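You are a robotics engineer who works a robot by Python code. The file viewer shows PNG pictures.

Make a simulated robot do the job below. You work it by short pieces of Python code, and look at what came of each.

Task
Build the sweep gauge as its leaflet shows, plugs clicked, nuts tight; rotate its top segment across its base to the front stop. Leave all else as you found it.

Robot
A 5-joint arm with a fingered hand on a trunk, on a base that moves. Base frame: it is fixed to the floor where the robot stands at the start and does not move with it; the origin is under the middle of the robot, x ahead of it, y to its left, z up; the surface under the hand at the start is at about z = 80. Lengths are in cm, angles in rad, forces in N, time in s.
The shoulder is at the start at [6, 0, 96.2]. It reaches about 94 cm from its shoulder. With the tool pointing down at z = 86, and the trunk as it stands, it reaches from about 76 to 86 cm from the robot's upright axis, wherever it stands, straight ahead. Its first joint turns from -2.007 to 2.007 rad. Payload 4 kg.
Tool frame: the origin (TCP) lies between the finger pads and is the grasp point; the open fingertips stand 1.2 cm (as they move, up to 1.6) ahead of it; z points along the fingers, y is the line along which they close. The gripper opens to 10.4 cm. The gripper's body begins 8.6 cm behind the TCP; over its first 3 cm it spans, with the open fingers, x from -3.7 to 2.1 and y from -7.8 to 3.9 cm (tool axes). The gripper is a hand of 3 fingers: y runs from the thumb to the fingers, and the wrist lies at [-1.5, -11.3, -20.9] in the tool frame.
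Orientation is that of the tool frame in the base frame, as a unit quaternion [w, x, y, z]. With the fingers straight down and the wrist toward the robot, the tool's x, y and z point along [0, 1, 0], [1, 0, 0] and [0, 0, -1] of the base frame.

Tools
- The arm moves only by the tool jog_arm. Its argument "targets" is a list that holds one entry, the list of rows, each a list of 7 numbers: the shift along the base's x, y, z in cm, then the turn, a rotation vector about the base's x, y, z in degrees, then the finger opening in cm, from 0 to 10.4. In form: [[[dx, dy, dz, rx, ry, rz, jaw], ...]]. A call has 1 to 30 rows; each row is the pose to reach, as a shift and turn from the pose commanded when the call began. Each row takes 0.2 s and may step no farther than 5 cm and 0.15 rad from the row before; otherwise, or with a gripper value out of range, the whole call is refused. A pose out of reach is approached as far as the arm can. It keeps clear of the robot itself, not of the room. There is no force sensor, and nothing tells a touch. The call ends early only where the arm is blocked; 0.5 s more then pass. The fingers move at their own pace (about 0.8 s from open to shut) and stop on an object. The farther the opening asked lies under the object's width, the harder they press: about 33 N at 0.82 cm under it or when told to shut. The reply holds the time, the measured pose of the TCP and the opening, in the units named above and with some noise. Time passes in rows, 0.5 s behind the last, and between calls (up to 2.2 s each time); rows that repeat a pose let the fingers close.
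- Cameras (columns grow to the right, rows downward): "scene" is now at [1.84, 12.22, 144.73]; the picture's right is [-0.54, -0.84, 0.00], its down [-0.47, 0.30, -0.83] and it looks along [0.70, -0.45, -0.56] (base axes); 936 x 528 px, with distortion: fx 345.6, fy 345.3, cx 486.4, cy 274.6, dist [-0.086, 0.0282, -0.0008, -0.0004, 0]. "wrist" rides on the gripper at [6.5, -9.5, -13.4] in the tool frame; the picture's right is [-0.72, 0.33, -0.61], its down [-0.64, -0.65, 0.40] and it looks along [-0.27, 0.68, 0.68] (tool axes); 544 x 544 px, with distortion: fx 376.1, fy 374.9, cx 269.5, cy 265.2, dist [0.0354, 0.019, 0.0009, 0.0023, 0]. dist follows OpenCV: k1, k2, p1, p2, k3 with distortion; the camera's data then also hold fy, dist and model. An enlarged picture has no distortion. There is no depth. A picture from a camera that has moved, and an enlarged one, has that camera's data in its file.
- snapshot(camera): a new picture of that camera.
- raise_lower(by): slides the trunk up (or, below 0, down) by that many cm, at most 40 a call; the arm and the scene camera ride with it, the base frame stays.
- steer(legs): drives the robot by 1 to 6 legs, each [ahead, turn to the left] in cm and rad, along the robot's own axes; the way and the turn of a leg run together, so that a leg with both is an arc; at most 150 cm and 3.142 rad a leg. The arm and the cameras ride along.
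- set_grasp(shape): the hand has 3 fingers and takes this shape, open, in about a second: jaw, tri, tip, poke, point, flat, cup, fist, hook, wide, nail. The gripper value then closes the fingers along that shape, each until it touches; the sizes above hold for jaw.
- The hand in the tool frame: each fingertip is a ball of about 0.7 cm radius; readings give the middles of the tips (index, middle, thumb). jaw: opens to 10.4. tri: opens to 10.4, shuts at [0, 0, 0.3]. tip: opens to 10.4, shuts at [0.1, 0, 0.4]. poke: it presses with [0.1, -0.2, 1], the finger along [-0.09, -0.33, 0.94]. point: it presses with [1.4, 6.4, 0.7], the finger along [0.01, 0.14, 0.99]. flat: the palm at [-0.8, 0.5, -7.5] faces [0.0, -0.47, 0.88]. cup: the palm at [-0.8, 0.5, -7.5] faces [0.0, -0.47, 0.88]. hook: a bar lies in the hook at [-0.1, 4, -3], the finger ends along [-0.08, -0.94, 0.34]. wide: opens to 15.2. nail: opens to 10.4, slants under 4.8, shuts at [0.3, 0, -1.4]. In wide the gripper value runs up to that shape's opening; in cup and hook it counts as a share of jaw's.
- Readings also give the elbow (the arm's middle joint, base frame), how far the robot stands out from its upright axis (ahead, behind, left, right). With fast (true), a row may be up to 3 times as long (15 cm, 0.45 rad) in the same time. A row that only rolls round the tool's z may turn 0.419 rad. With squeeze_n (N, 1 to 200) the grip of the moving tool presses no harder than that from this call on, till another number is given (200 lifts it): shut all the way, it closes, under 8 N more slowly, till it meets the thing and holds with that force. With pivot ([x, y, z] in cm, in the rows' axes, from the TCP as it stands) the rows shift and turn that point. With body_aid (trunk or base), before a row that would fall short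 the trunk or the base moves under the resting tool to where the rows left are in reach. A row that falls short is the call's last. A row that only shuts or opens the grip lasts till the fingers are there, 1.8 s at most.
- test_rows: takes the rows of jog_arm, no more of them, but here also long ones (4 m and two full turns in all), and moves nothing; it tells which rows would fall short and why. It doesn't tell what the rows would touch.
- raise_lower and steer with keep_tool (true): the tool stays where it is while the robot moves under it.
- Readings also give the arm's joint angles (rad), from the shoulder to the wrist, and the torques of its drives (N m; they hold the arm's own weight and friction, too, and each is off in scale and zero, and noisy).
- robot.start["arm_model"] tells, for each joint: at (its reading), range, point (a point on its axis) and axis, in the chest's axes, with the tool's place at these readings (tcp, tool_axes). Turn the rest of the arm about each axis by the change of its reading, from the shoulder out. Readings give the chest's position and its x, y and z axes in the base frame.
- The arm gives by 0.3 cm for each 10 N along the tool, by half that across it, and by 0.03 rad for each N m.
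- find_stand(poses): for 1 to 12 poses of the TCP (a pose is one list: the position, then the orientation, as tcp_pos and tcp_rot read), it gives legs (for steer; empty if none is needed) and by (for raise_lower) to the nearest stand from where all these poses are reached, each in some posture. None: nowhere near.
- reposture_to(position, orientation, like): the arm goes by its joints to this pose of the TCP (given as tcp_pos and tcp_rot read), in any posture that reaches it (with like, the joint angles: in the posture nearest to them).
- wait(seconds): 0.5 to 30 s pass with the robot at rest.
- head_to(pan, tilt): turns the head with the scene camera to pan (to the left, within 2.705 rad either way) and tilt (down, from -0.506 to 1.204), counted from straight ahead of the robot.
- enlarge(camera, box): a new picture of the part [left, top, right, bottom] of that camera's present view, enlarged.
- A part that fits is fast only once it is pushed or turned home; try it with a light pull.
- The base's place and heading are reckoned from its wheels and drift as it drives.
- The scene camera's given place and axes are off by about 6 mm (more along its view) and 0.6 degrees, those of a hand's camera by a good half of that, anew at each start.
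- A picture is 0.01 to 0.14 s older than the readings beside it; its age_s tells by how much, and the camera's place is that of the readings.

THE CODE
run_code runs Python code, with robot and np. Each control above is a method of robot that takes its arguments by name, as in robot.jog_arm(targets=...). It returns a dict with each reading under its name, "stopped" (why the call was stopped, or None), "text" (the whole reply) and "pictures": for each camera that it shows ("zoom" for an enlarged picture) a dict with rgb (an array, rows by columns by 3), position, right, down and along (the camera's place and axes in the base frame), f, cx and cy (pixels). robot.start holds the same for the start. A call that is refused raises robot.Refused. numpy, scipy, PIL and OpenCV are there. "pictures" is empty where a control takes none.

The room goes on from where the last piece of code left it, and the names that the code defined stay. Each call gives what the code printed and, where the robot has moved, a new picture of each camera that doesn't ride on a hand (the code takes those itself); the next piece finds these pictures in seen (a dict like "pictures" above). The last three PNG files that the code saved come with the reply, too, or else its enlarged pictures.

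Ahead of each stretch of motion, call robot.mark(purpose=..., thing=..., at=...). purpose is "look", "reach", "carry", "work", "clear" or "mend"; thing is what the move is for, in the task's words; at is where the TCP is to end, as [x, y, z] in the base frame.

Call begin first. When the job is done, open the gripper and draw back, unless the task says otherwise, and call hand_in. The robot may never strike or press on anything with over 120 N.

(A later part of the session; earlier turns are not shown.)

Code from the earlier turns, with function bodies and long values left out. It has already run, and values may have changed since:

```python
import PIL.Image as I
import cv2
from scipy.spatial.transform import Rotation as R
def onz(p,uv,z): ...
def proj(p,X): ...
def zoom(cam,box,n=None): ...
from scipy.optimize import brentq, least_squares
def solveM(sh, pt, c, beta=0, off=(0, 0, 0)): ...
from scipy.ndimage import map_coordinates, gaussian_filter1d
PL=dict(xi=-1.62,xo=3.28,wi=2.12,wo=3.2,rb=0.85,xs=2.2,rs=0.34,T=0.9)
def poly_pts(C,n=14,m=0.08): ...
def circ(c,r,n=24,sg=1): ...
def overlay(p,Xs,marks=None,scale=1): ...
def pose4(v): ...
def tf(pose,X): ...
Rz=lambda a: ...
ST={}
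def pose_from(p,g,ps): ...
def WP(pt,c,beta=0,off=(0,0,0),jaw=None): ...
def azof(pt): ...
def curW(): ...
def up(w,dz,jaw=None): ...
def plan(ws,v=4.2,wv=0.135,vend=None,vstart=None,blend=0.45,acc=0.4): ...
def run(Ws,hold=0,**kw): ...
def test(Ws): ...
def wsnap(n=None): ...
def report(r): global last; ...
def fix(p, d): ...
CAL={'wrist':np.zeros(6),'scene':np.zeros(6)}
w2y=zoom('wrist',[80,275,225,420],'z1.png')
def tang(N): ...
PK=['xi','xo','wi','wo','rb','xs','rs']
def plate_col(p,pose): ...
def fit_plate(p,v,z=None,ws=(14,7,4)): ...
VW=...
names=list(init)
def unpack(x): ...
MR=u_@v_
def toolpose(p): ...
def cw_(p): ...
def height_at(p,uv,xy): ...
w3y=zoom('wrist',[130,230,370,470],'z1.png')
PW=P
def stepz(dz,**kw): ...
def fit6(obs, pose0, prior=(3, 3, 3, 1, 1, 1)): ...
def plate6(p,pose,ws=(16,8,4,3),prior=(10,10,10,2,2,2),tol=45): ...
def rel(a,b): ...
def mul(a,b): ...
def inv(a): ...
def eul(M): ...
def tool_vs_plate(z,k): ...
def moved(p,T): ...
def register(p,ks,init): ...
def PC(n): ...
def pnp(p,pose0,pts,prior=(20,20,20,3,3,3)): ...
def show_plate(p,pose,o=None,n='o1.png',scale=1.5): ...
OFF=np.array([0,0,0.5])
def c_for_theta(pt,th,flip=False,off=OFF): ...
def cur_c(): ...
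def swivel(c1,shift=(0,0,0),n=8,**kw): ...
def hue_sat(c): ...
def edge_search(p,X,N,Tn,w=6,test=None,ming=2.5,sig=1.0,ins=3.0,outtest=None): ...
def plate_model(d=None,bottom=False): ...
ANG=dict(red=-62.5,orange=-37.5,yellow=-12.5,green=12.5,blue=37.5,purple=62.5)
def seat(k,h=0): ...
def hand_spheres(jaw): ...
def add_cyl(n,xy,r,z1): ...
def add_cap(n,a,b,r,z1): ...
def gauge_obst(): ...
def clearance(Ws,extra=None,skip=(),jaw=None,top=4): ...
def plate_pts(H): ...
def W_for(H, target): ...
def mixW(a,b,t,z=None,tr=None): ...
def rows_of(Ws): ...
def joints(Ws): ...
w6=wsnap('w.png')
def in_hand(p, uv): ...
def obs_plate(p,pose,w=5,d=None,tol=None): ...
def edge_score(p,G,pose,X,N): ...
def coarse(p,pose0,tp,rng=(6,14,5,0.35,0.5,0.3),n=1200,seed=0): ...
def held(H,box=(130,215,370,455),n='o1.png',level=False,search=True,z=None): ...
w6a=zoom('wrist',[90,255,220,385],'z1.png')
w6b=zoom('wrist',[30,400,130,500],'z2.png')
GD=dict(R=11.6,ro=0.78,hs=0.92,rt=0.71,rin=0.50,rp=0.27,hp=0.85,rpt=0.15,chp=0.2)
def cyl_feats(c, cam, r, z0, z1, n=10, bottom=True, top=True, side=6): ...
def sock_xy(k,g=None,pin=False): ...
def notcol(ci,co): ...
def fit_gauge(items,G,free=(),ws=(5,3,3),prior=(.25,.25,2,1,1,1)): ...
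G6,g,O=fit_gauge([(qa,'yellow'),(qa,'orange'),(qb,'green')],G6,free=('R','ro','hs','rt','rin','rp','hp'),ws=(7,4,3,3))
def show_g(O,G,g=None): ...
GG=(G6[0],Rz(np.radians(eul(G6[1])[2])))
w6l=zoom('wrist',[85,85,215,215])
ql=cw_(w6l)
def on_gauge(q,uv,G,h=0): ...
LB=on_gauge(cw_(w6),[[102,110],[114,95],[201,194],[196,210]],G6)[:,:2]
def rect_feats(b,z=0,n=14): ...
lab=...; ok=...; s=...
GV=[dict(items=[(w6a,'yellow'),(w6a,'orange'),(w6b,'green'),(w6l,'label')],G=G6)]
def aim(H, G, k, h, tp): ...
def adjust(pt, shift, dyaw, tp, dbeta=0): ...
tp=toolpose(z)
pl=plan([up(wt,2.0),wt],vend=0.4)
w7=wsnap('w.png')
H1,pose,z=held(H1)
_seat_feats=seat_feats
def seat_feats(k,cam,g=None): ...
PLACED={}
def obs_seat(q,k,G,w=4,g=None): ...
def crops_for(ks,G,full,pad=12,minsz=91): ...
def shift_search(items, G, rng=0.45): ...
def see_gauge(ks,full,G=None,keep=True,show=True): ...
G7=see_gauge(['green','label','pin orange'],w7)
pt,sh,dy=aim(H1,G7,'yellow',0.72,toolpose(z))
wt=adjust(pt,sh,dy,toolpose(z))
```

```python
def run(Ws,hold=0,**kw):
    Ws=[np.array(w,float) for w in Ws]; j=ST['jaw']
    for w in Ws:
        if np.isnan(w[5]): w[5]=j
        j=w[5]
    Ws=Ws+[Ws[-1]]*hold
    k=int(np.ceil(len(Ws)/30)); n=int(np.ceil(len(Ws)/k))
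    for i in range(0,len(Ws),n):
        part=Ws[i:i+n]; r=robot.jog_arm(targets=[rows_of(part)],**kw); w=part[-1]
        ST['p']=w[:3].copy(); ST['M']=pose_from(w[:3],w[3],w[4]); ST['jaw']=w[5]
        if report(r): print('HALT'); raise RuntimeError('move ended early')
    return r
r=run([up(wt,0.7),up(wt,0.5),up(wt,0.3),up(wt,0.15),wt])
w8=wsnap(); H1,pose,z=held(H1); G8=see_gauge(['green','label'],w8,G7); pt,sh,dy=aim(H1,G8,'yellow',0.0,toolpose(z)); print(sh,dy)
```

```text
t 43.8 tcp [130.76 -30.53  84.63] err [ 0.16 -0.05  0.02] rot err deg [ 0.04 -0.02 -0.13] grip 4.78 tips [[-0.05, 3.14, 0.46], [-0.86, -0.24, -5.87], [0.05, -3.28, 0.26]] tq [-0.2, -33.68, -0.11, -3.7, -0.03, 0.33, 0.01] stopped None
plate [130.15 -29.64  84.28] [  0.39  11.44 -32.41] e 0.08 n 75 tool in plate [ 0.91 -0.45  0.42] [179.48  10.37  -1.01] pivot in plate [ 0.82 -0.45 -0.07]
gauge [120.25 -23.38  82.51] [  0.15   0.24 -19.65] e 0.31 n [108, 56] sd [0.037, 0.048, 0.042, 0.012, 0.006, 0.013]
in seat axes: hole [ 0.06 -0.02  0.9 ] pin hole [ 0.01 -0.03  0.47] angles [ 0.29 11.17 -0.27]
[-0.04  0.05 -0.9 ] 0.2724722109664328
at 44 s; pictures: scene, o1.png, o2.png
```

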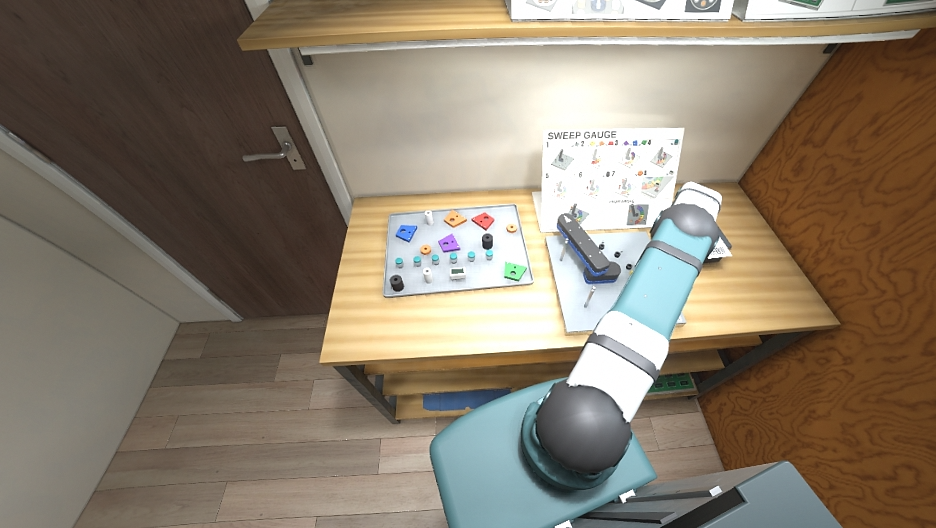

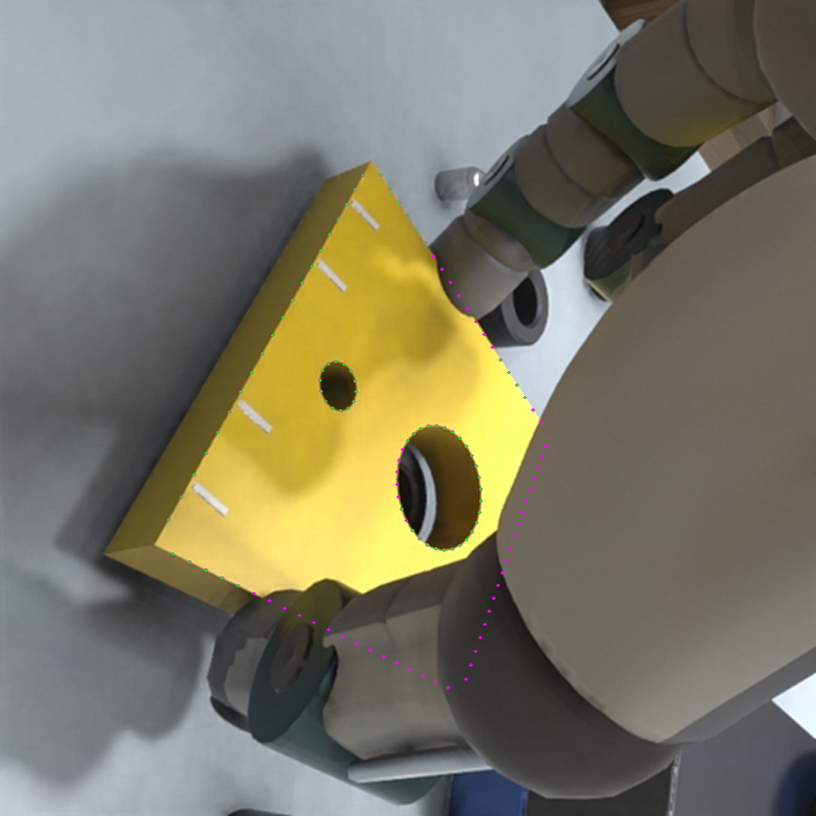

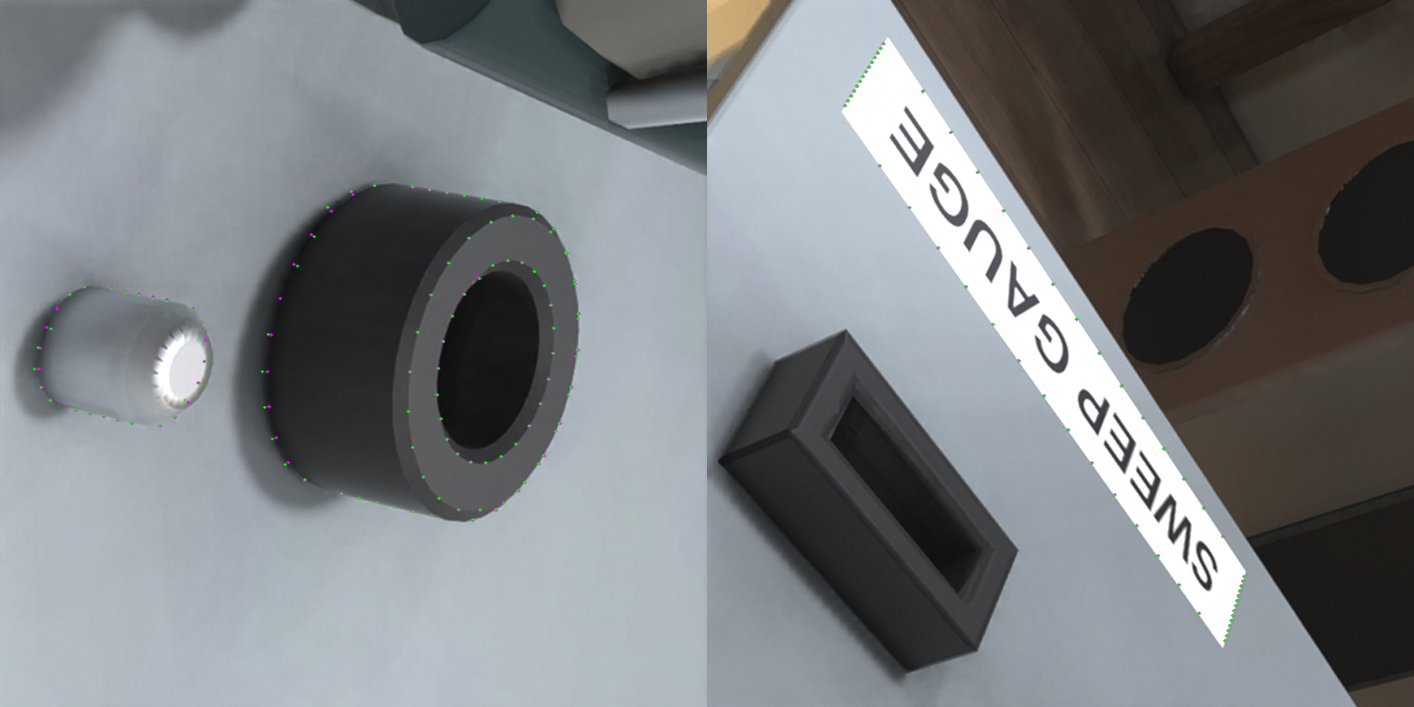

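```python
def seatG(G,k,h=0):
    a=np.radians(ANG[k]); return mul(G,(np.array([*sock_xy(k),PL['T']+h]),Rz(a)))
def to_flat(H,G,k,tp,h=0.0):
    piv=tf(inv(H),[OFF])[0]; now=tf(tp,[OFF])[0]; want=tf(seatG(G,k,h),[piv])[0]; print('pivot shift',want-now); return adjust(now,want-now,0,tp)
wt=to_flat(H1,G8,'yellow',toolpose(z)); w0_=curW(); wt[5]=0
r=run([mixW(w0_,wt,t) for t in(0.25,0.5,0.75,1)])
w9=wsnap(); H1,pose,z=held(H1,level=True); G9=see_gauge(['green','label'],w9,G8,show=False); pt,sh,dy=aim(H1,G9,'yellow',0.0,toolpose(z))
```

```text
pivot shift [-0.15  0.13 -0.72]
t 44.9 tcp [130.43 -30.35  83.82] err [-0.02  0.   -0.07] rot err deg [-0.07  0.12  0.01] grip 4.78 tips [[0.02, 2.99, 0.4], [-0.86, -0.24, -5.87], [0.05, -3.28, 0.26]] tq [-0.54, -32.93, -0.09, -3.65, -0.01, 0.37, 0.05] stopped None
plate [129.5  -29.58  83.29] [ -0.7    0.46 -31.91] e 0.25 n 67 tool in plate [ 1.07 -0.37  0.56] [-179.63   21.21   -1.09] pivot in plate [ 0.89 -0.36  0.09]
gauge [119.96 -23.43  82.51] [  0.1    0.15 -19.56] e 0.27 n [97, 56] sd [0.04, 0.048, 0.048, 0.014, 0.007, 0.014]
in seat axes: hole [-0.14 -0.16 -0.14] pin hole [-0.14 -0.15 -0.15] angles [-0.76  0.29  0.15]
at 45 s; pictures: scene, o1.png
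```

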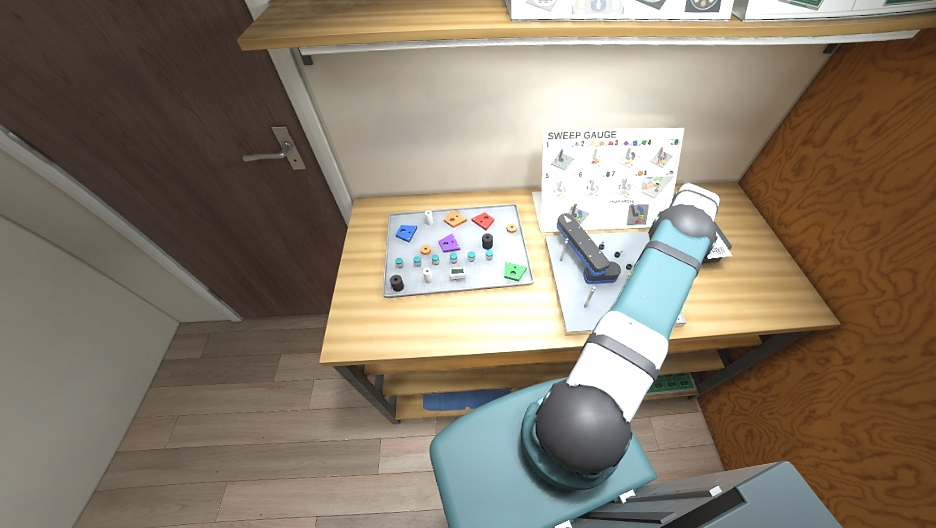

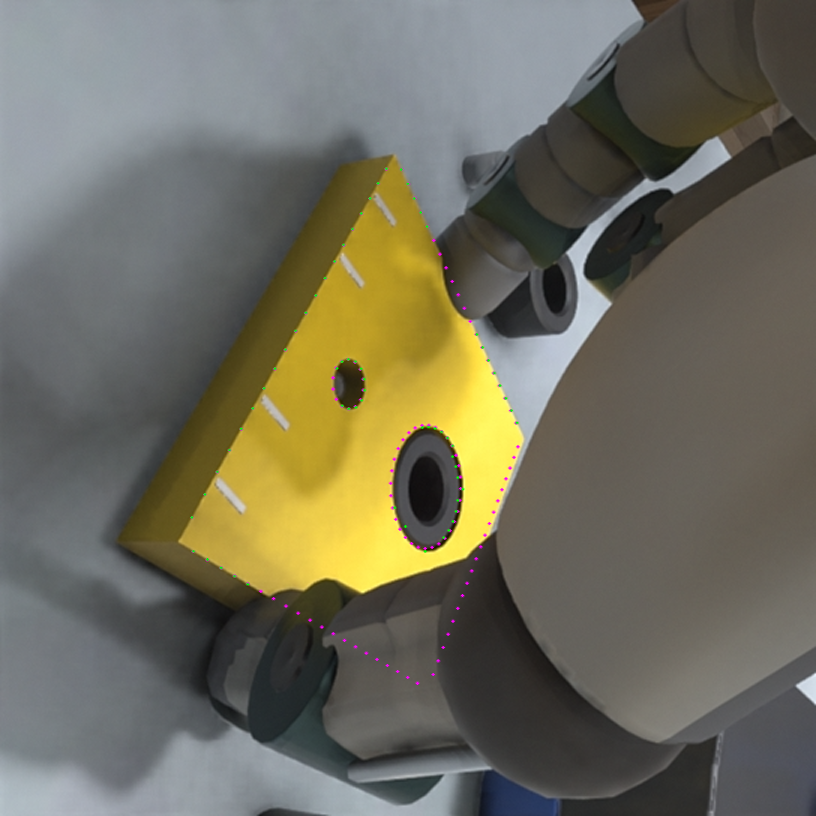

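```python
PL['T']=0.98
def _obs_plate(p,pose,w=5,d=None):
    X,N=plate_model(d); col=plate_col(p,pose)
    if col is None: return None
    h0,s0_=hue_sat(col)
    def inside(ci):
        h,s=hue_sat(ci); return abs((h-h0+180)%360-180)<14 and s>0.55*s0_ and ci.max()>0.55*col.max()
    def t_out(ci,co): return inside(ci) and not(hue_sat(co)[1]<0.3 and co.max()<75)
    U=[];Nn=[];OK=[]
    for sl,t in((slice(0,80),t_out),(slice(80,None),lambda a,b:inside(a))):
        uv,n,ok=edge_search(p,tf(pose,X[sl]),N[sl]@pose[1].T,tang(N[sl])@pose[1].T,w=w,test=t); U.append(uv);Nn.append(n);OK.append(ok)
    uv,n,ok=np.vstack(U),np.vstack(Nn),np.concatenate(OK); return np.where(ok)[0],uv[ok],n[ok]
H1,pose,z=held(H1,z=z,n=None); aim(H1,G9,'yellow',0.0,toolpose(z))
# redo the tray fit with the mount's shift pinned
want=CAL['wrist'][3:]+MR.T@np.array([-0.15,0.35,0]); OB=[]
for i,vw in enumerate(VW):
    for p,k in vw['items']:
        q=fix(p,CAL[vw['cam']]); v,n,e=fit_plate(q,PW[k],ws=(12,6,3)); OB.append((i,p,k,obs_plate(q,pose4(v),3)))
def res(x):
    d,P,cw,cs,dv=unpack(x); X,_=plate_model(d); out=[]
    for i,p,k,o in OB:
        q=fix(p,(cw if VW[i]['cam']=='wrist' else cs)+dv[i]); out.append(np.sum((proj(q,tf(pose4(P[k]),X[o[0]]))-o[1])*o[2],1)/0.7)
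    out+= [cw[:3]/.25,(cw[3:]-want)/.02,cs/[.45,.45,.45,.45,.45,.7],(dv/[.08,.08,.08,.12,.12,.12]).ravel(),[(x[6-1]-PL['xs'])/0.002]]
    return np.concatenate(out)
x0=np.r_[[PL[k] for k in PK],81.34,np.array([PW[k][[0,1,3]] for k in names]).ravel(),CAL['wrist'],CAL['scene'],np.zeros(6*len(VW))]
s=least_squares(res,x0,loss='soft_l1',f_scale=1.5); d,P,cw,cs,dv=unpack(s.x)
print({k:round(float(v),3) for k,v in d.items()}); print(P); print(cw,cs,dv)
dmount=MR@(cw[3:]-CAL['wrist'][3:]); print(dmount)
PW=P; CAL['wrist']=cw; CAL['scene']=cs
GG=(np.array([120.05,-23.37,82.56])+ST['M']@dmount,Rz(np.radians(-19.6))); gauge_obst(); print(GG[0])
PLACED['yellow']=seatG((np.zeros(3),np.eye(3)),'yellow')
```

```text
plate [129.62 -29.54  83.41] [  0.01   0.92 -32.43] e 0.10 n 85 tool in plate [ 0.99 -0.45  0.45] [179.61  20.74  -0.84] pivot in plate [ 0.82 -0.45 -0.02]
in seat axes: hole [-0.07 -0.05 -0.05] pin hole [-0.07 -0.07 -0.08] angles [-0.06  0.75 -0.37]
{'xi': -1.598, 'xo': 3.383, 'wi': 2.119, 'wo': 3.224, 'rb': 0.834, 'xs': 2.188, 'rs': 0.32}
{'yellow': array([104.94,  -3.24,  81.35,   2.88]), 'red': array([102.04,  10.29,  81.35,  -2.74]), 'orange': array([91.85, 13.87, 81.35,  0.43]), 'blue': array([76.25, 15.69, 81.35, -0.7 ]), 'purple': array([86.6 ,  5.21, 81.35,  0.02]), 'green': array([100.31, -12.58,  81.35,   0.85])}
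[ 0.02  0.21 -0.26  0.36 -0.03  0.35] [-0.32 -0.06  0.01 -0.05 -0.29  0.37] [[-0.01  0.04  0.    0.03 -0.03  0.05]
 [ 0.01 -0.03 -0.02  0.01 -0.05  0.02]
 [-0.01 -0.    0.   -0.   -0.02  0.01]
 [ 0.    0.01 -0.   -0.04  0.12 -0.09]]
[-0.15  0.35  0.  ]
[119.74 -23.59  82.62]
at 45 s; pictures: none, as the robot has not moved
```

```python
def graspW(k,kind,sgn=1,skew=0,jaw=6.3,dz=0.0,x=1.05):
    P_=pose4(PW[k]); pt=tf(P_,[[x,0,-0.13+dz]])[0]; c=np.degrees(PW[k][3])+(90*sgn if kind=='t' else (0 if sgn>0 else 180))+skew
    w=WP(pt,c,off=OFF,jaw=jaw); print(k,'phi %.1f theta %.1f'%((c-azof(pt)+180)%360-180,solveM(ST['sh'],pt,c,0,OFF)[2])); return w
wg=graspW('red','t',-1)
robot.mark(purpose='clear',thing='yellow scale plate',at=(ST['p']+[0,0,8]).tolist())
w0_=curW(); wo=w0_.copy(); wo[5]=6.3
r=run([wo],hold=1)
robot.mark(purpose='reach',thing='red scale plate',at=wg[:3].tolist())
w0_=curW(); wt=up(wg,3.0)
pl=plan([mixW(w0_,wt,0,90,0.02),mixW(w0_,wt,0.1,98,0.22),mixW(w0_,wt,0.9,98,0.8),mixW(w0_,wt,1,89,0.98),wt],wv=0.147,v=4.6); test(pl); clearance(pl); joints(pl)
r=run(pl)
w10=wsnap('w.png')
```

```text
red phi 35.6 theta 30.9
t 46.2 tcp [130.44 -30.37  83.82] err [-0.01 -0.02 -0.07] rot err deg [-0.07  0.12  0.01] grip 6.51 tips [[-0.03, 3.83, 0.39], [-0.95, -0.38, -4.86], [-0.08, -4.03, 0.31]] tq [-0.33, -33.23, -0.22, -3.77, -0.04, 0.52, 0.0] stopped None
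33 rows: every row is in reach
fingertips at the last pose, as now bent (base frame): [[99.7, 13.4, 84.3], [99.6, 8.8, 89.2], [102.7, 6.2, 84.4]]
clear: [('leaf1', (3.2, 21, 6)), ('roller1', (4.0, 32, 1)), ('nut1', (4.2, 32, 0)), ('top', (4.3, 12, 5))]
q min [ 0.14  0.7   0.88 -0.19 -0.78] max [0.97 1.26 1.51 1.73 2.54] D 55.8..65.9
t 50.2 tcp [115.6  -10.05  98.19] err [ 0.16 -0.04  0.19] rot err deg [-0.12  0.1  -0.22] grip 6.51 tips [[-0.03, 3.83, 0.39], [-0.96, -0.4, -4.73], [-0.08, -4.03, 0.31]] tq [-0.51, -26.55, -0.19, -4.49, -0.05, -0.17, -0.1] stopped None
t 53.9 tcp [101.     9.75  84.58] err [ 0.17 -0.03 -0.07] rot err deg [ 0.03 -0.   -0.03] grip 6.51 tips [[-0.03, 3.83, 0.39], [-0.96, -0.4, -4.73], [-0.08, -4.03, 0.31]] tq [-0.16, -30.47, -0.31, -3.75, -0.04, -0.75, 0.03] stopped None
at 54 s; pictures: scene, w.png
```

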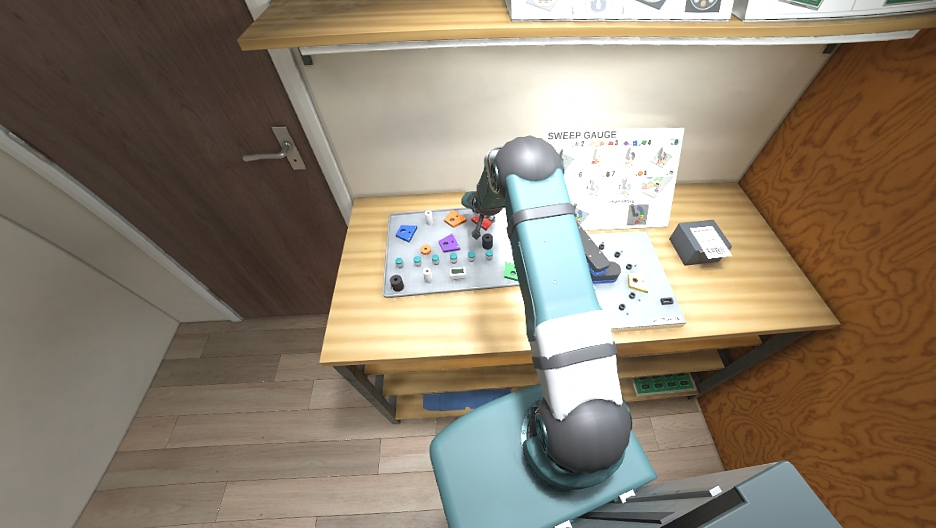

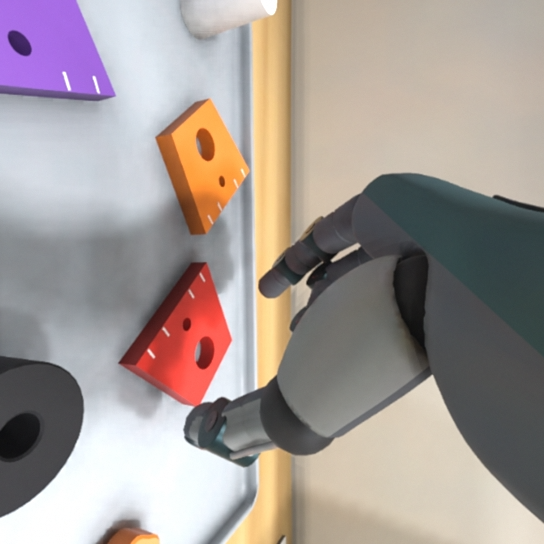

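```python
def see_plate(k,full,add=True,show=False):
    X=tf(pose4(PW[k]),plate_model()[0]); uv=proj(cw_(full),X); a,b=np.clip(uv.min(0)-14,0,544),np.clip(uv.max(0)+14,0,544); c=(a+b)/2; h=min(272,max(46,(b-a).max()/2)); c=np.clip(c,h,544-h)
    z=zoom('wrist',[c[0]-h,c[1]-h,c[0]+h,c[1]+h]); q=cw_(z); tp=toolpose(z)
    p0=coarse(q,pose4(PW[k]),(tf(pose4(PW[k]),[[1,0,0]])[0]-[0,0,.5],np.eye(3)),rng=(.2,.2,1.5,.4,.4,.2),n=400)
    pose,e,sd,o=plate6(q,p0,ws=(5,3,3),prior=(.3,.3,2,2,2,2))
    print(k,'seen-map',pose[0]-PW[k][:3],eul(pose[1])-[0,0,np.degrees(PW[k][3])],'e %.2f n %d'%(e,len(o[0])),'tool by picture - cmd',tp[0]-ST['p'])
    if show: show_plate(q,pose,o)
    return pose,z,o
TV=[]
pr,zr,o1=see_plate('red',w10,show=True); po,zo,o2=see_plate('orange',w10); pp_,zp,o3=see_plate('purple',w10)
VW.append(dict(cam='wrist',items=[])); OB+=[(len(VW)-1,zr,'red',o1),(len(VW)-1,zo,'orange',o2),(len(VW)-1,zp,'purple',o3)]
t=rel(pr,toolpose(zr)); print('pivot in plate',tf(t,[OFF])[0],eul(t[1]))
```

```text
red seen-map [ 0.07  0.07 -0.04] [ 0.17  0.08 -0.1 ] e 0.10 n 116 tool by picture - cmd [-0.07 -0.04 -0.01]
orange seen-map [ 0.07  0.07 -0.06] [-0.05 -0.15  0.02] e 0.09 n 124 tool by picture - cmd [-0.07 -0.04 -0.01]
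purple seen-map [ 0.07  0.03 -0.03] [-0.23 -0.07  0.15] e 0.10 n 39 tool by picture - cmd [-0.07 -0.04 -0.01]
pivot in plate [1.22 0.05 2.9 ] [179.86  30.91  -0.13]
at 54 s; pictures: o1.png
```

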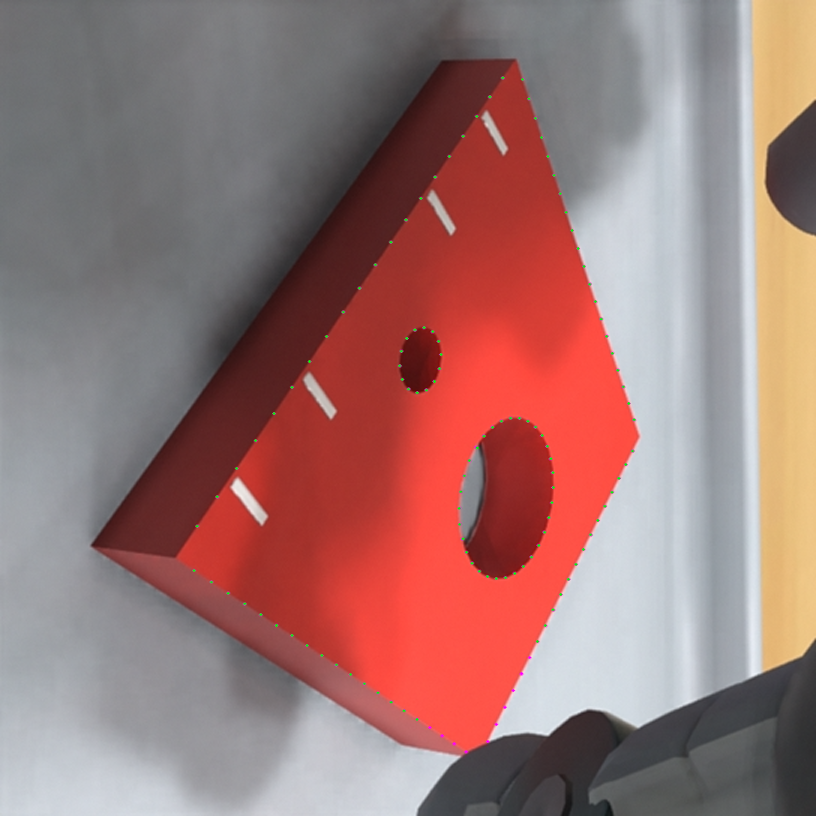

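```python
def down_to(pose,z,x=1.05,dz=0.0,y=0.0):
    tp=toolpose(z); now=tf(tp,[OFF])[0]; want=tf(pose,[[x,y,-0.13+dz]])[0]; return adjust(now,want-now,0,tp)
def pinch(w,sq=5):
    pl=list(plan([w],vend=0.45)); wc=pl[-1].copy(); wc[5]=0; return run(pl+[wc],squeeze_n=sq)
def theta_at(k,H,flip=None):
    tp=mul(seatG(GG,k),inv(H)); y=tp[1][:,1]; c=np.degrees(np.arctan2(y[1],y[0])); return solveM(ST['sh'],tf(tp,[OFF])[0],c,0,OFF)[2]
wg=down_to(pr,zr); r=pinch(wg)
Hg=rel(mul(toolpose(zr),(np.zeros(3),np.eye(3))),pr); Hg=(Hg[0]+ (toolpose(zr)[1].T@np.array([0,0,3.0])),Hg[1])
H2,pose,z=held(Hg,level=True)
th=theta_at('red',H2); p0=ST['p']+ST['M']@OFF; c1=c_for_theta(p0,th); print(th,cur_c(),c1)
robot.mark(purpose='work',thing='red scale plate',at=p0.tolist())
pl=swivel(c1,shift=(-0.2,-0.6,0),wv=0.12,n=12); clearance(pl,jaw=5.3)
```

```text
t 56.1 tcp [101.11   9.82  81.63] err [ 0.13 -0.07  0.01] rot err deg [-0.09  0.09 -0.17] grip 5.04 tips [[0.05, 3.04, 0.41], [-0.94, -0.39, -5.07], [-0.01, -3.44, 0.27]] tq [-0.42, -31.25, -0.23, -3.6, -0.06, -0.74, 0.0] stopped None
plate [102.04  10.34  81.18] [   0.26   -0.29 -157.19] e 0.07 n 75 tool in plate [ 1.27 -0.1   0.34] [179.76  31.18  -0.34] pivot in plate [ 1.01 -0.1  -0.09]
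-24.46263781653687 112.88765119110495 45.515473441165874
clear: [('roller1', (2.6, 14, 2)), ('nut1', (3.8, 0, 0)), ('plug5', (5.3, 0, 15)), ('plug6', (5.8, 0, 15))]
at 56 s; pictures: scene, o1.png
```

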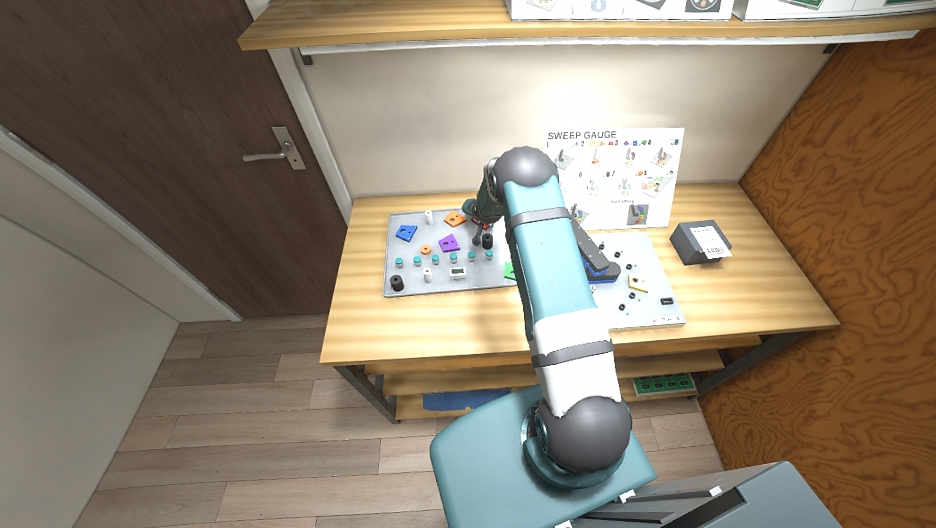

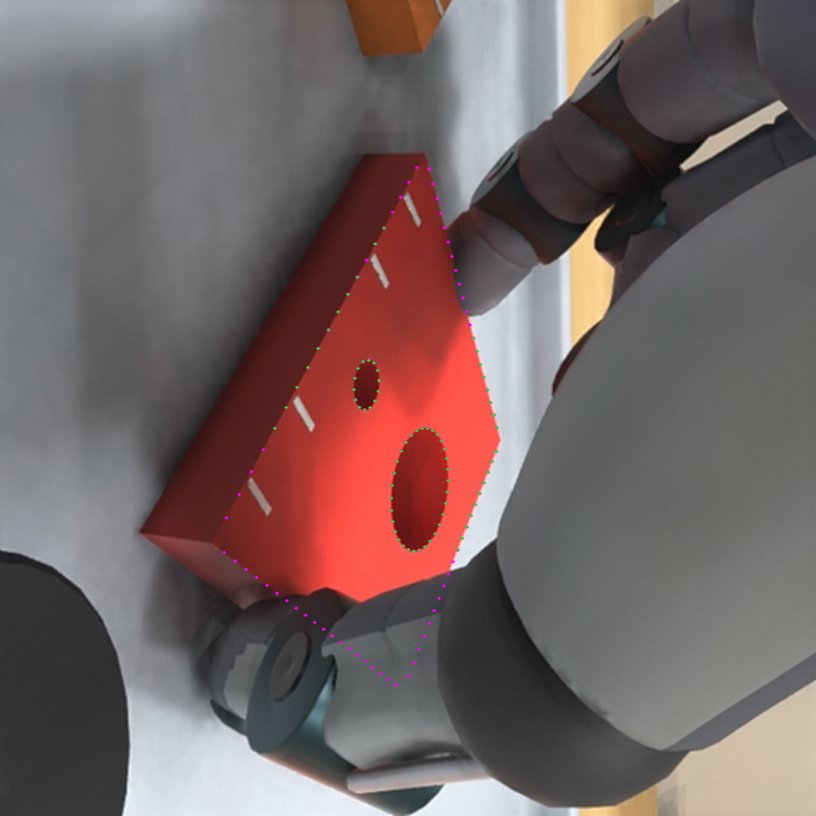

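```python
def reswivel(H,th):
    # expected pose in the hand when the thing stays level while the hand leans to th
    t=inv(H); piv=tf(t,[OFF])[0]; y=t[1][:,1]; th0=np.degrees(np.arcsin(np.clip(t[1][2,0]*-1,-1,1)))
    M=t[1]@R.from_rotvec([0,np.radians(th0-th),0]).as_matrix(); return inv((piv-M@OFF,M))
r=run(pl)
H2,pose,z=held(H2,level=True)
def carry_flip(H,k,h=3.0):
    w0_=curW(); wt=W_for(H,seatG(GG,k,h)); wt[5]=0
    ws=[mixW(w0_,wt,0,87,0.02),mixW(w0_,wt,0.12,98,0.25),mixW(w0_,wt,0.92,99,0.8),mixW(w0_,wt,1,wt[2]+4,0.98),wt]
    for wv in(0.147,0.16,0.17,0.18,0.2):
        pl=plan(ws,wv=wv,v=4.6*wv/0.147)
        if len(pl)<=30: break
    print(wv,w0_,wt); test(pl); joints(pl); clearance(pl,plate_pts(H),jaw=5.3); clearance([up(wt,-h)],jaw=6.3); return pl,wv>0.15
pl,fast=carry_flip(H2,'red')
```

```text
t 59.6 tcp [101.34   9.26  81.71] err [0.18 0.01 0.06] rot err deg [-0.16  0.19 -0.35] grip 4.96 tips [[0.05, 3.04, 0.41], [-0.9, -0.38, -5.6], [-0.01, -3.44, 0.27]] tq [-0.88, -28.57, -0.13, -3.4, -0.01, -0.51, -0.04] stopped None
plate [101.78   8.54  81.29] [  0.31  -2.92 136.62] e 0.06 n 75 tool in plate [ 0.79 -0.12  0.21] [179.78 -21.48  -1.31] pivot in plate [ 0.97 -0.12 -0.25]
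   tilt at target [-0.11 -4.57  0.  ]
0.147 [101.16   9.25  81.65  -0.81   0.65   0.  ] [121.31 -35.75  86.87  -2.34  -2.46   0.  ]
23 rows: every row is in reach
fingertips at the last pose, as now bent (base frame): [[118.4, -36.3, 86.5], [121.5, -32.4, 91.5], [124.9, -35.5, 86.6]]
q min [ 0.21  0.65  1.4  -0.14 -2.46] max [0.87 1.03 1.59 1.49 0.62] D 53.8..57.9
clear: [('roller1', (3.2, 0, 1)), ('studF', (3.7, 22, 8)), ('top', (4.1, 22, 10)), ('studR', (4.3, 13, 5))]
clear: [('top', (2.1, 0, 10)), ('studF', (3.5, 0, 8)), ('lower', (3.8, 0, 4)), ('studR', (13.1, 0, 10))]
at 60 s; pictures: scene, o1.png
```

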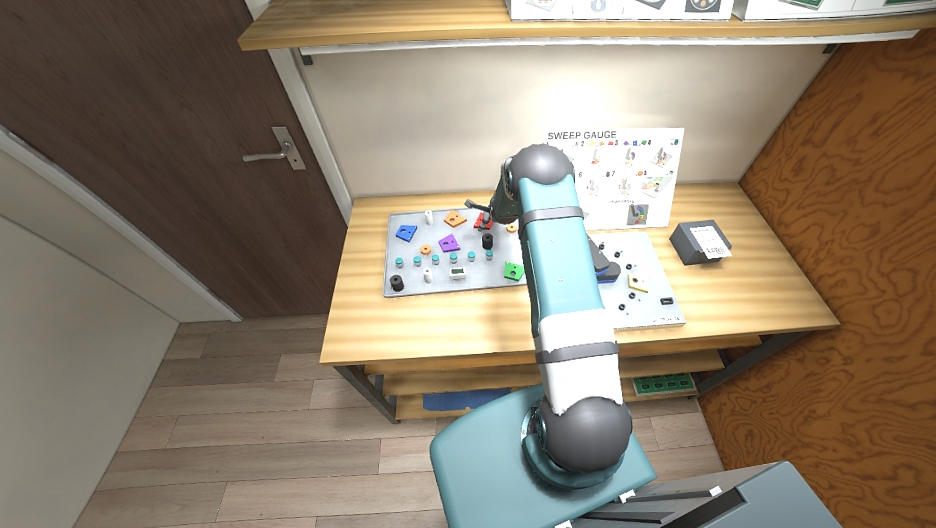

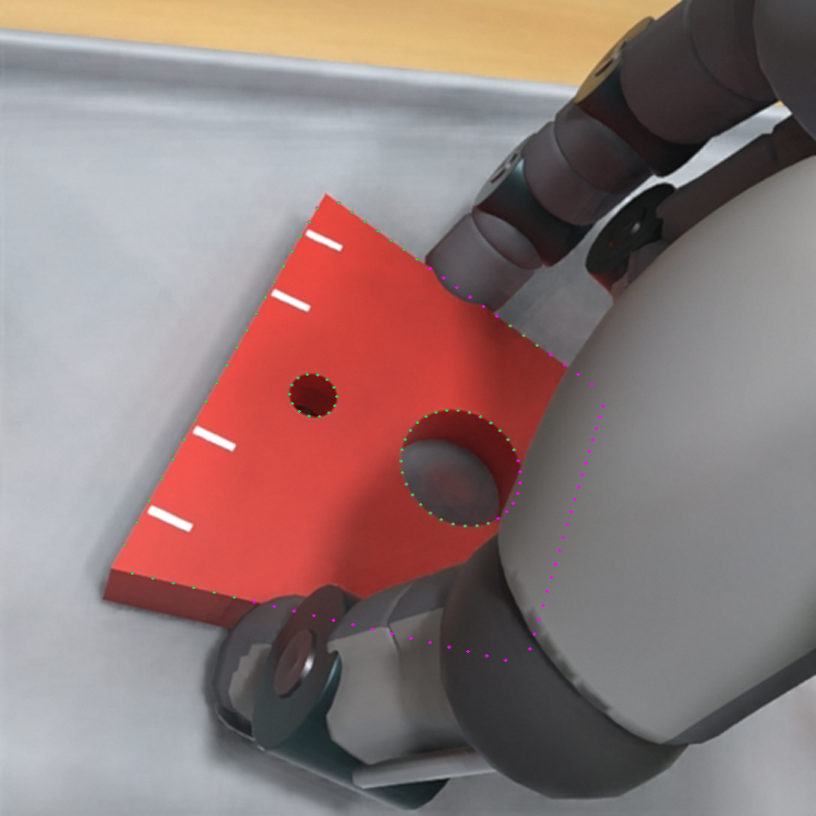

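```python
robot.mark(purpose='carry',thing='red scale plate',at=[121.3,-35.75,83.9])
r=run(pl)
w11=wsnap('w.png'); H2,pose,z=held(H2)
```

```text
t 64.7 tcp [121.46 -35.67  86.75] err [ 0.15  0.08 -0.12] rot err deg [ 0.04 -0.08 -0.19] grip 4.88 tips [[0.05, 3.04, 0.41], [-0.94, -0.35, -5.72], [-0.01, -3.44, 0.27]] tq [-0.69, -29.49, -0.22, -2.76, 0.02, 0.53, 0.02] stopped None
plate [121.19 -35.    86.19] [  1.55 -16.55 -82.28] e 0.08 n 80 tool in plate [ 0.81 -0.1   0.26] [177.96  -9.62  -1.08] pivot in plate [ 0.89 -0.11 -0.23]
at 65 s; pictures: scene, w.png, o1.png
```

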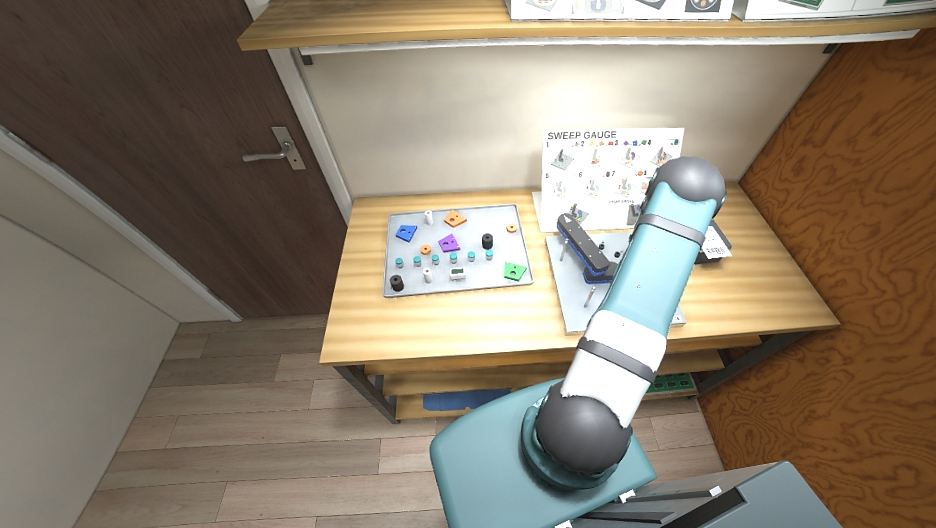

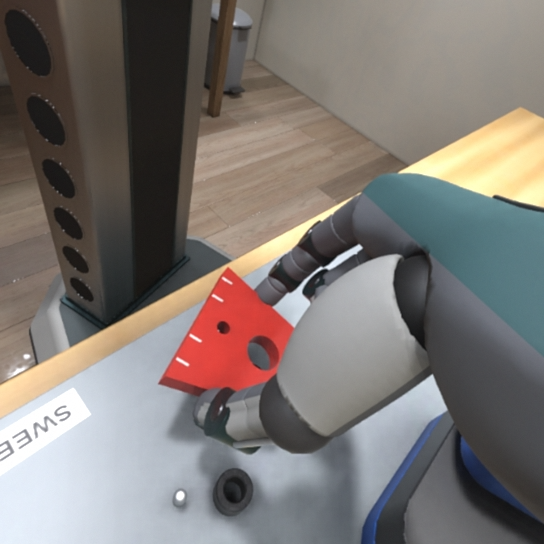

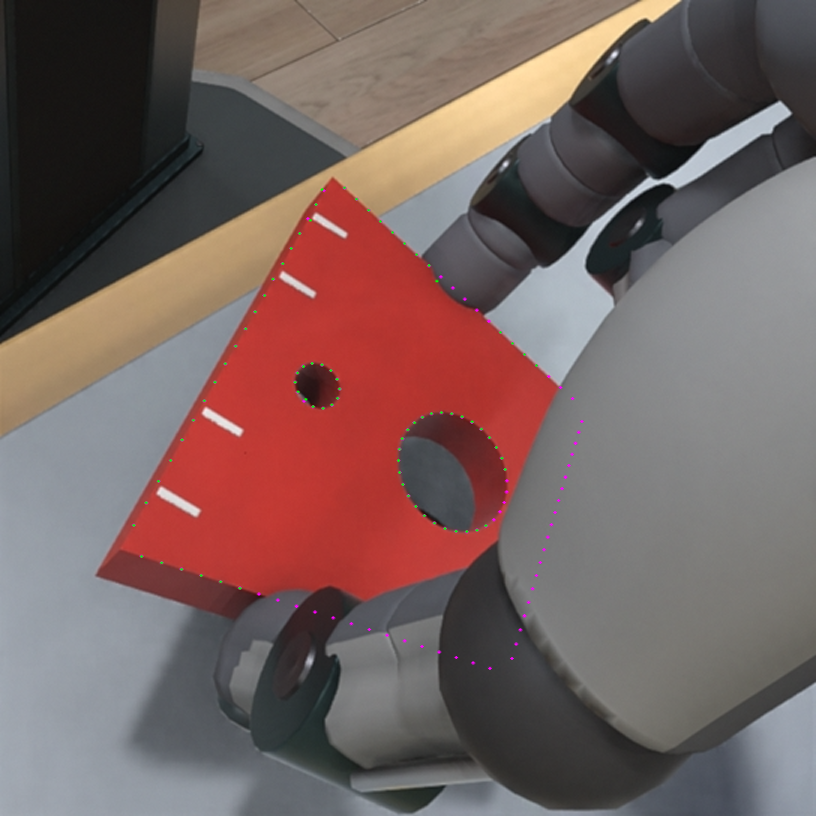

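```python
G11=see_gauge(['orange','label'],w11)
def aim(H,G,k,h,tp,lev=0.03):
    P_=rel(G,mul(tp,H)); a=np.radians(ANG[k]); b=tf(P_,[[0,0,-PL['T']+lev]])[0]
    e=rel((np.array([*sock_xy(k),0]),Rz(a)),P_); be=tf(e,[[0,0,-PL['T']+lev]])[0]-[0,0,lev]; se=tf(e,[[PL['xs'],0,-PL['T']+lev]])[0]-[PL['xs'],0,lev]
    yaw=np.degrees(np.arctan2(se[1]-be[1],PL['xs']))
    print('in seat axes: hole',be.round(3),'pin hole',se.round(3),'angles',eul(e[1]))
    return tf(G,[b])[0],G[1]@Rz(a)@(np.array([0,0,h])-be),-yaw
pt,sh,dy=aim(H2,G11,'red',1.45,toolpose(z)); wt=adjust(pt,sh,dy,toolpose(z)); print(sh,dy)
r=run(plan([wt],vend=0.35))
w12=wsnap(); H2,pose,z=held(H2); G12=see_gauge(['orange','label'],w12,G11); pt,sh,dy=aim(H2,G12,'red',1.45,toolpose(z))
```

```text
gauge [119.61 -23.68  82.62] [  0.55   0.23 -19.68] e 0.26 n [108, 25] sd [0.103, 0.128, 0.029, 0.008, 0.004, 0.037]
in seat axes: hole [0.18 0.05 2.74] pin hole [0.09 0.05 3.39] angles [  1.5  -17.14  -0.08]
[-0.08  0.19 -1.29] 0.072494985110995
t 65.5 tcp [121.38 -35.51  85.55] err [ 0.15  0.04 -0.03] rot err deg [ 0.13 -0.4  -0.27] grip 4.9 tips [[0.05, 3.04, 0.41], [-0.94, -0.35, -5.72], [-0.01, -3.44, 0.27]] tq [-0.51, -29.22, 0.05, -2.74, -0.01, 0.54, 0.0] stopped None
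plate [121.15 -34.85  85.08] [  1.8  -16.99 -82.33] e 0.16 n 82 tool in plate [ 0.77 -0.17  0.22] [177.9   -9.24  -0.98] pivot in plate [ 0.85 -0.19 -0.27]
gauge [119.53 -23.66  82.7 ] [  0.5    0.25 -19.64] e 0.28 n [98, 23] sd [0.105, 0.132, 0.029, 0.008, 0.004, 0.038]
in seat axes: hole [0.08 0.1  1.55] pin hole [-0.03  0.1   2.21] angles [  1.79 -17.55  -0.19]
at 65 s; pictures: scene, o1.png, o2.png
```

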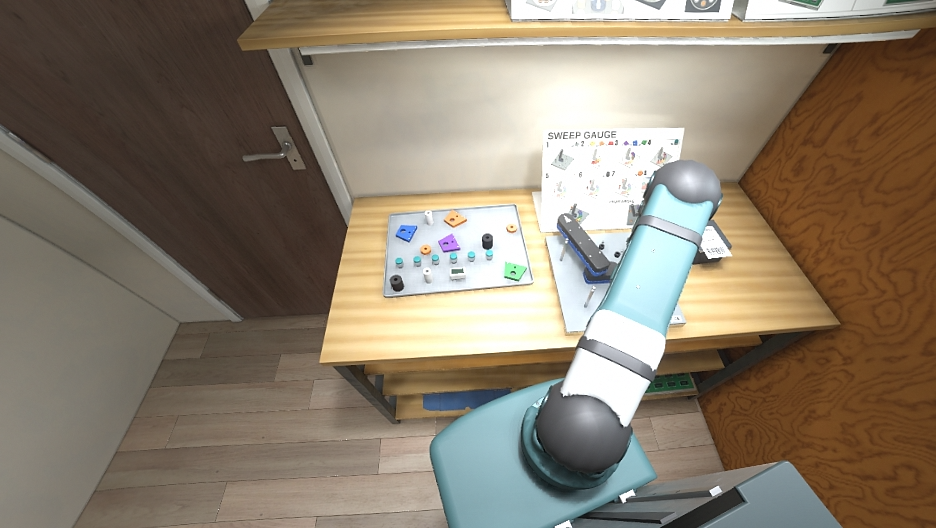

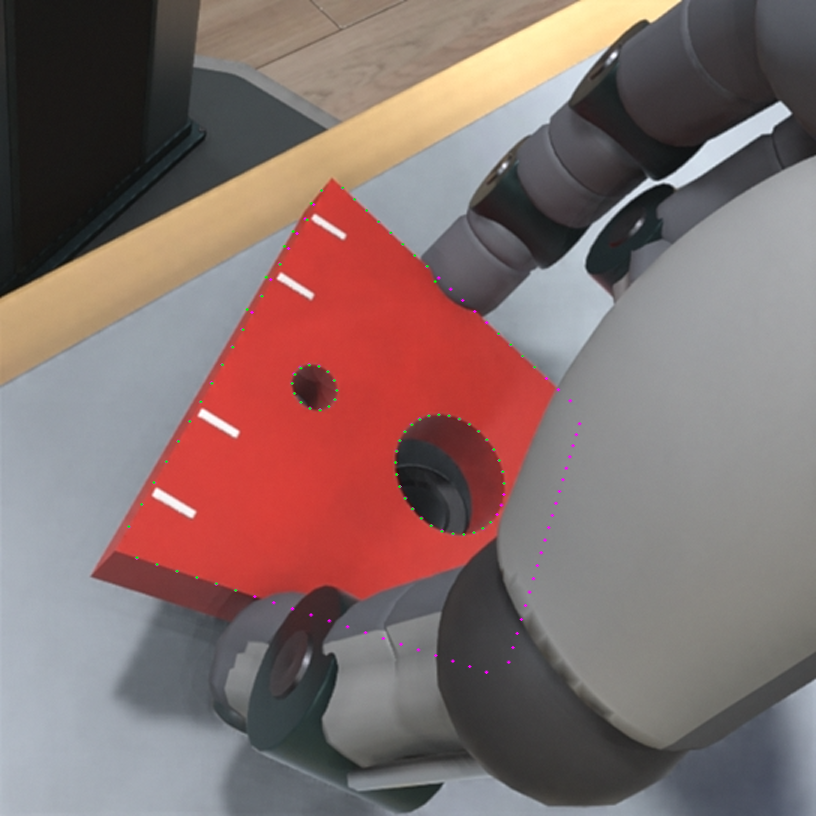

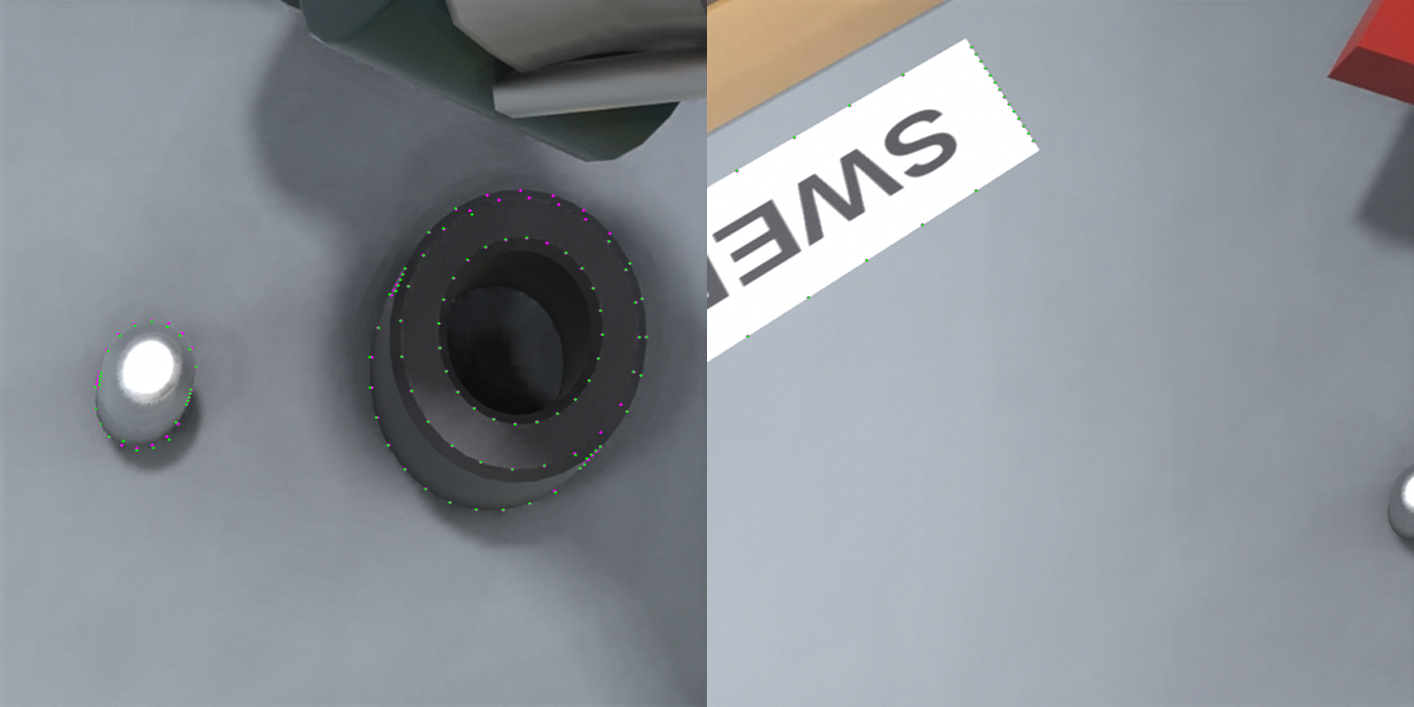

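```python
def plate6(p,pose,ws=(16,8,4,3),prior=(10,10,10,2,2,2),tol=45):
    X,N=plate_model(); Xb=X[:80]-[0,0,PL['T']]
    for w in ws:
        o=obs_plate(p,pose,w); cam=tf(inv(pose),[p['position']])[0]
        facing=np.sum((cam-X[:80])*N[:80],1)>0
        t=proj(p,tf(pose,X[:80]+0.01*tang(N[:80])))-proj(p,tf(pose,X[:80])); t/=np.linalg.norm(t,axis=1)[:,None]; dd=proj(p,tf(pose,Xb))-proj(p,tf(pose,X[:80])); sep=np.abs(dd[:,0]*t[:,1]-dd[:,1]*t[:,0])
        bad=np.r_[facing&(sep<w+2.5),np.zeros(len(X)-80,bool)]; m=~bad[o[0]]; o=(o[0][m],o[1][m],o[2][m]); obs=[(p,X[o[0]],o[1],o[2])]
        if facing.any():
            h0=hue_sat(plate_col(p,pose))[0]
            def tb(ci,co):
                h,s=hue_sat(ci); ho,so=hue_sat(co); return abs((h-h0+180)%360-180)<22 and s>0.25 and (so<0.5*s or abs((ho-h0+180)%360-180)>25)
            uv,n,ok=edge_search(p,tf(pose,Xb[facing]),N[:80][facing]@pose[1].T,tang(N[:80][facing])@pose[1].T,w=w,test=tb,ins=2.0,ming=1.5)
            if ok.any(): ok[ok]&=~in_hand(p,uv[ok])
            if ok.any(): obs.append((p,Xb[facing][ok],uv[ok],n[ok]))
        pose,e,sd=fit6(obs,pose,prior)
    plate6.last=obs; return pose,e,sd,o
def resT(pose):
    if len(plate6.last)>1:
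        p,X,uv,n=plate6.last[1]; s=least_squares(lambda t:np.sum((proj(p,tf(pose,X+[0,0,PL['T']-t[0]]))-uv)*n,1),[1.0],loss='cauchy'); return s.x[0],len(X)
for zz,k in((w2y,'yellow'),(w3y,'yellow'),(zr,'red'),(zo,'orange')):
    q=cw_(zz); pp,e,sd,o=plate6(q,coarse(q,pose4(PW[k]),(PW[k][:3],np.eye(3)),rng=(.2,.2,1,.3,.3,.2),n=200),ws=(4,3),prior=(.3,.3,2,1,1,1)); print(k,e,resT(pp))
H2,pose,z=held(H2,z=z,n=None); pt,sh,dy=aim(H2,G12,'red',1.45,toolpose(z))
zz=zoom('wrist',[218,306,309,397]); q=cw_(zz)
I.fromarray(overlay(q,[tf(G12,seat_feats('red',tf(inv(G12),[q['position']])[0])[0]),tf(pose,circ((0,0,-PL['T']),PL['rb'],40)[0]),tf(pose,circ((0,0,0),PL['rb'],40)[0])],scale=1.6)).save('o1.png')
```

```text
yellow 0.04568507290523764 (np.float64(0.9782759740905833), 40)
yellow 0.07128288483499726 (np.float64(0.9822935004211868), 29)
red 0.13041760262074448 (np.float64(0.9837150212479068), 40)
orange 0.12940009038711536 (np.float64(0.9843662097121928), 40)
plate [121.1  -34.85  84.99] [  1.34 -16.4  -82.63] e 0.07 n 62 tool in plate [ 0.8  -0.12  0.31] [178.46  -9.81  -0.77] pivot in plate [ 0.88 -0.13 -0.19]
in seat axes: hole [0.07 0.05 1.46] pin hole [-0.03  0.03  2.1 ] angles [  1.34 -16.96  -0.49]
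at 65 s; pictures: o1.png
```

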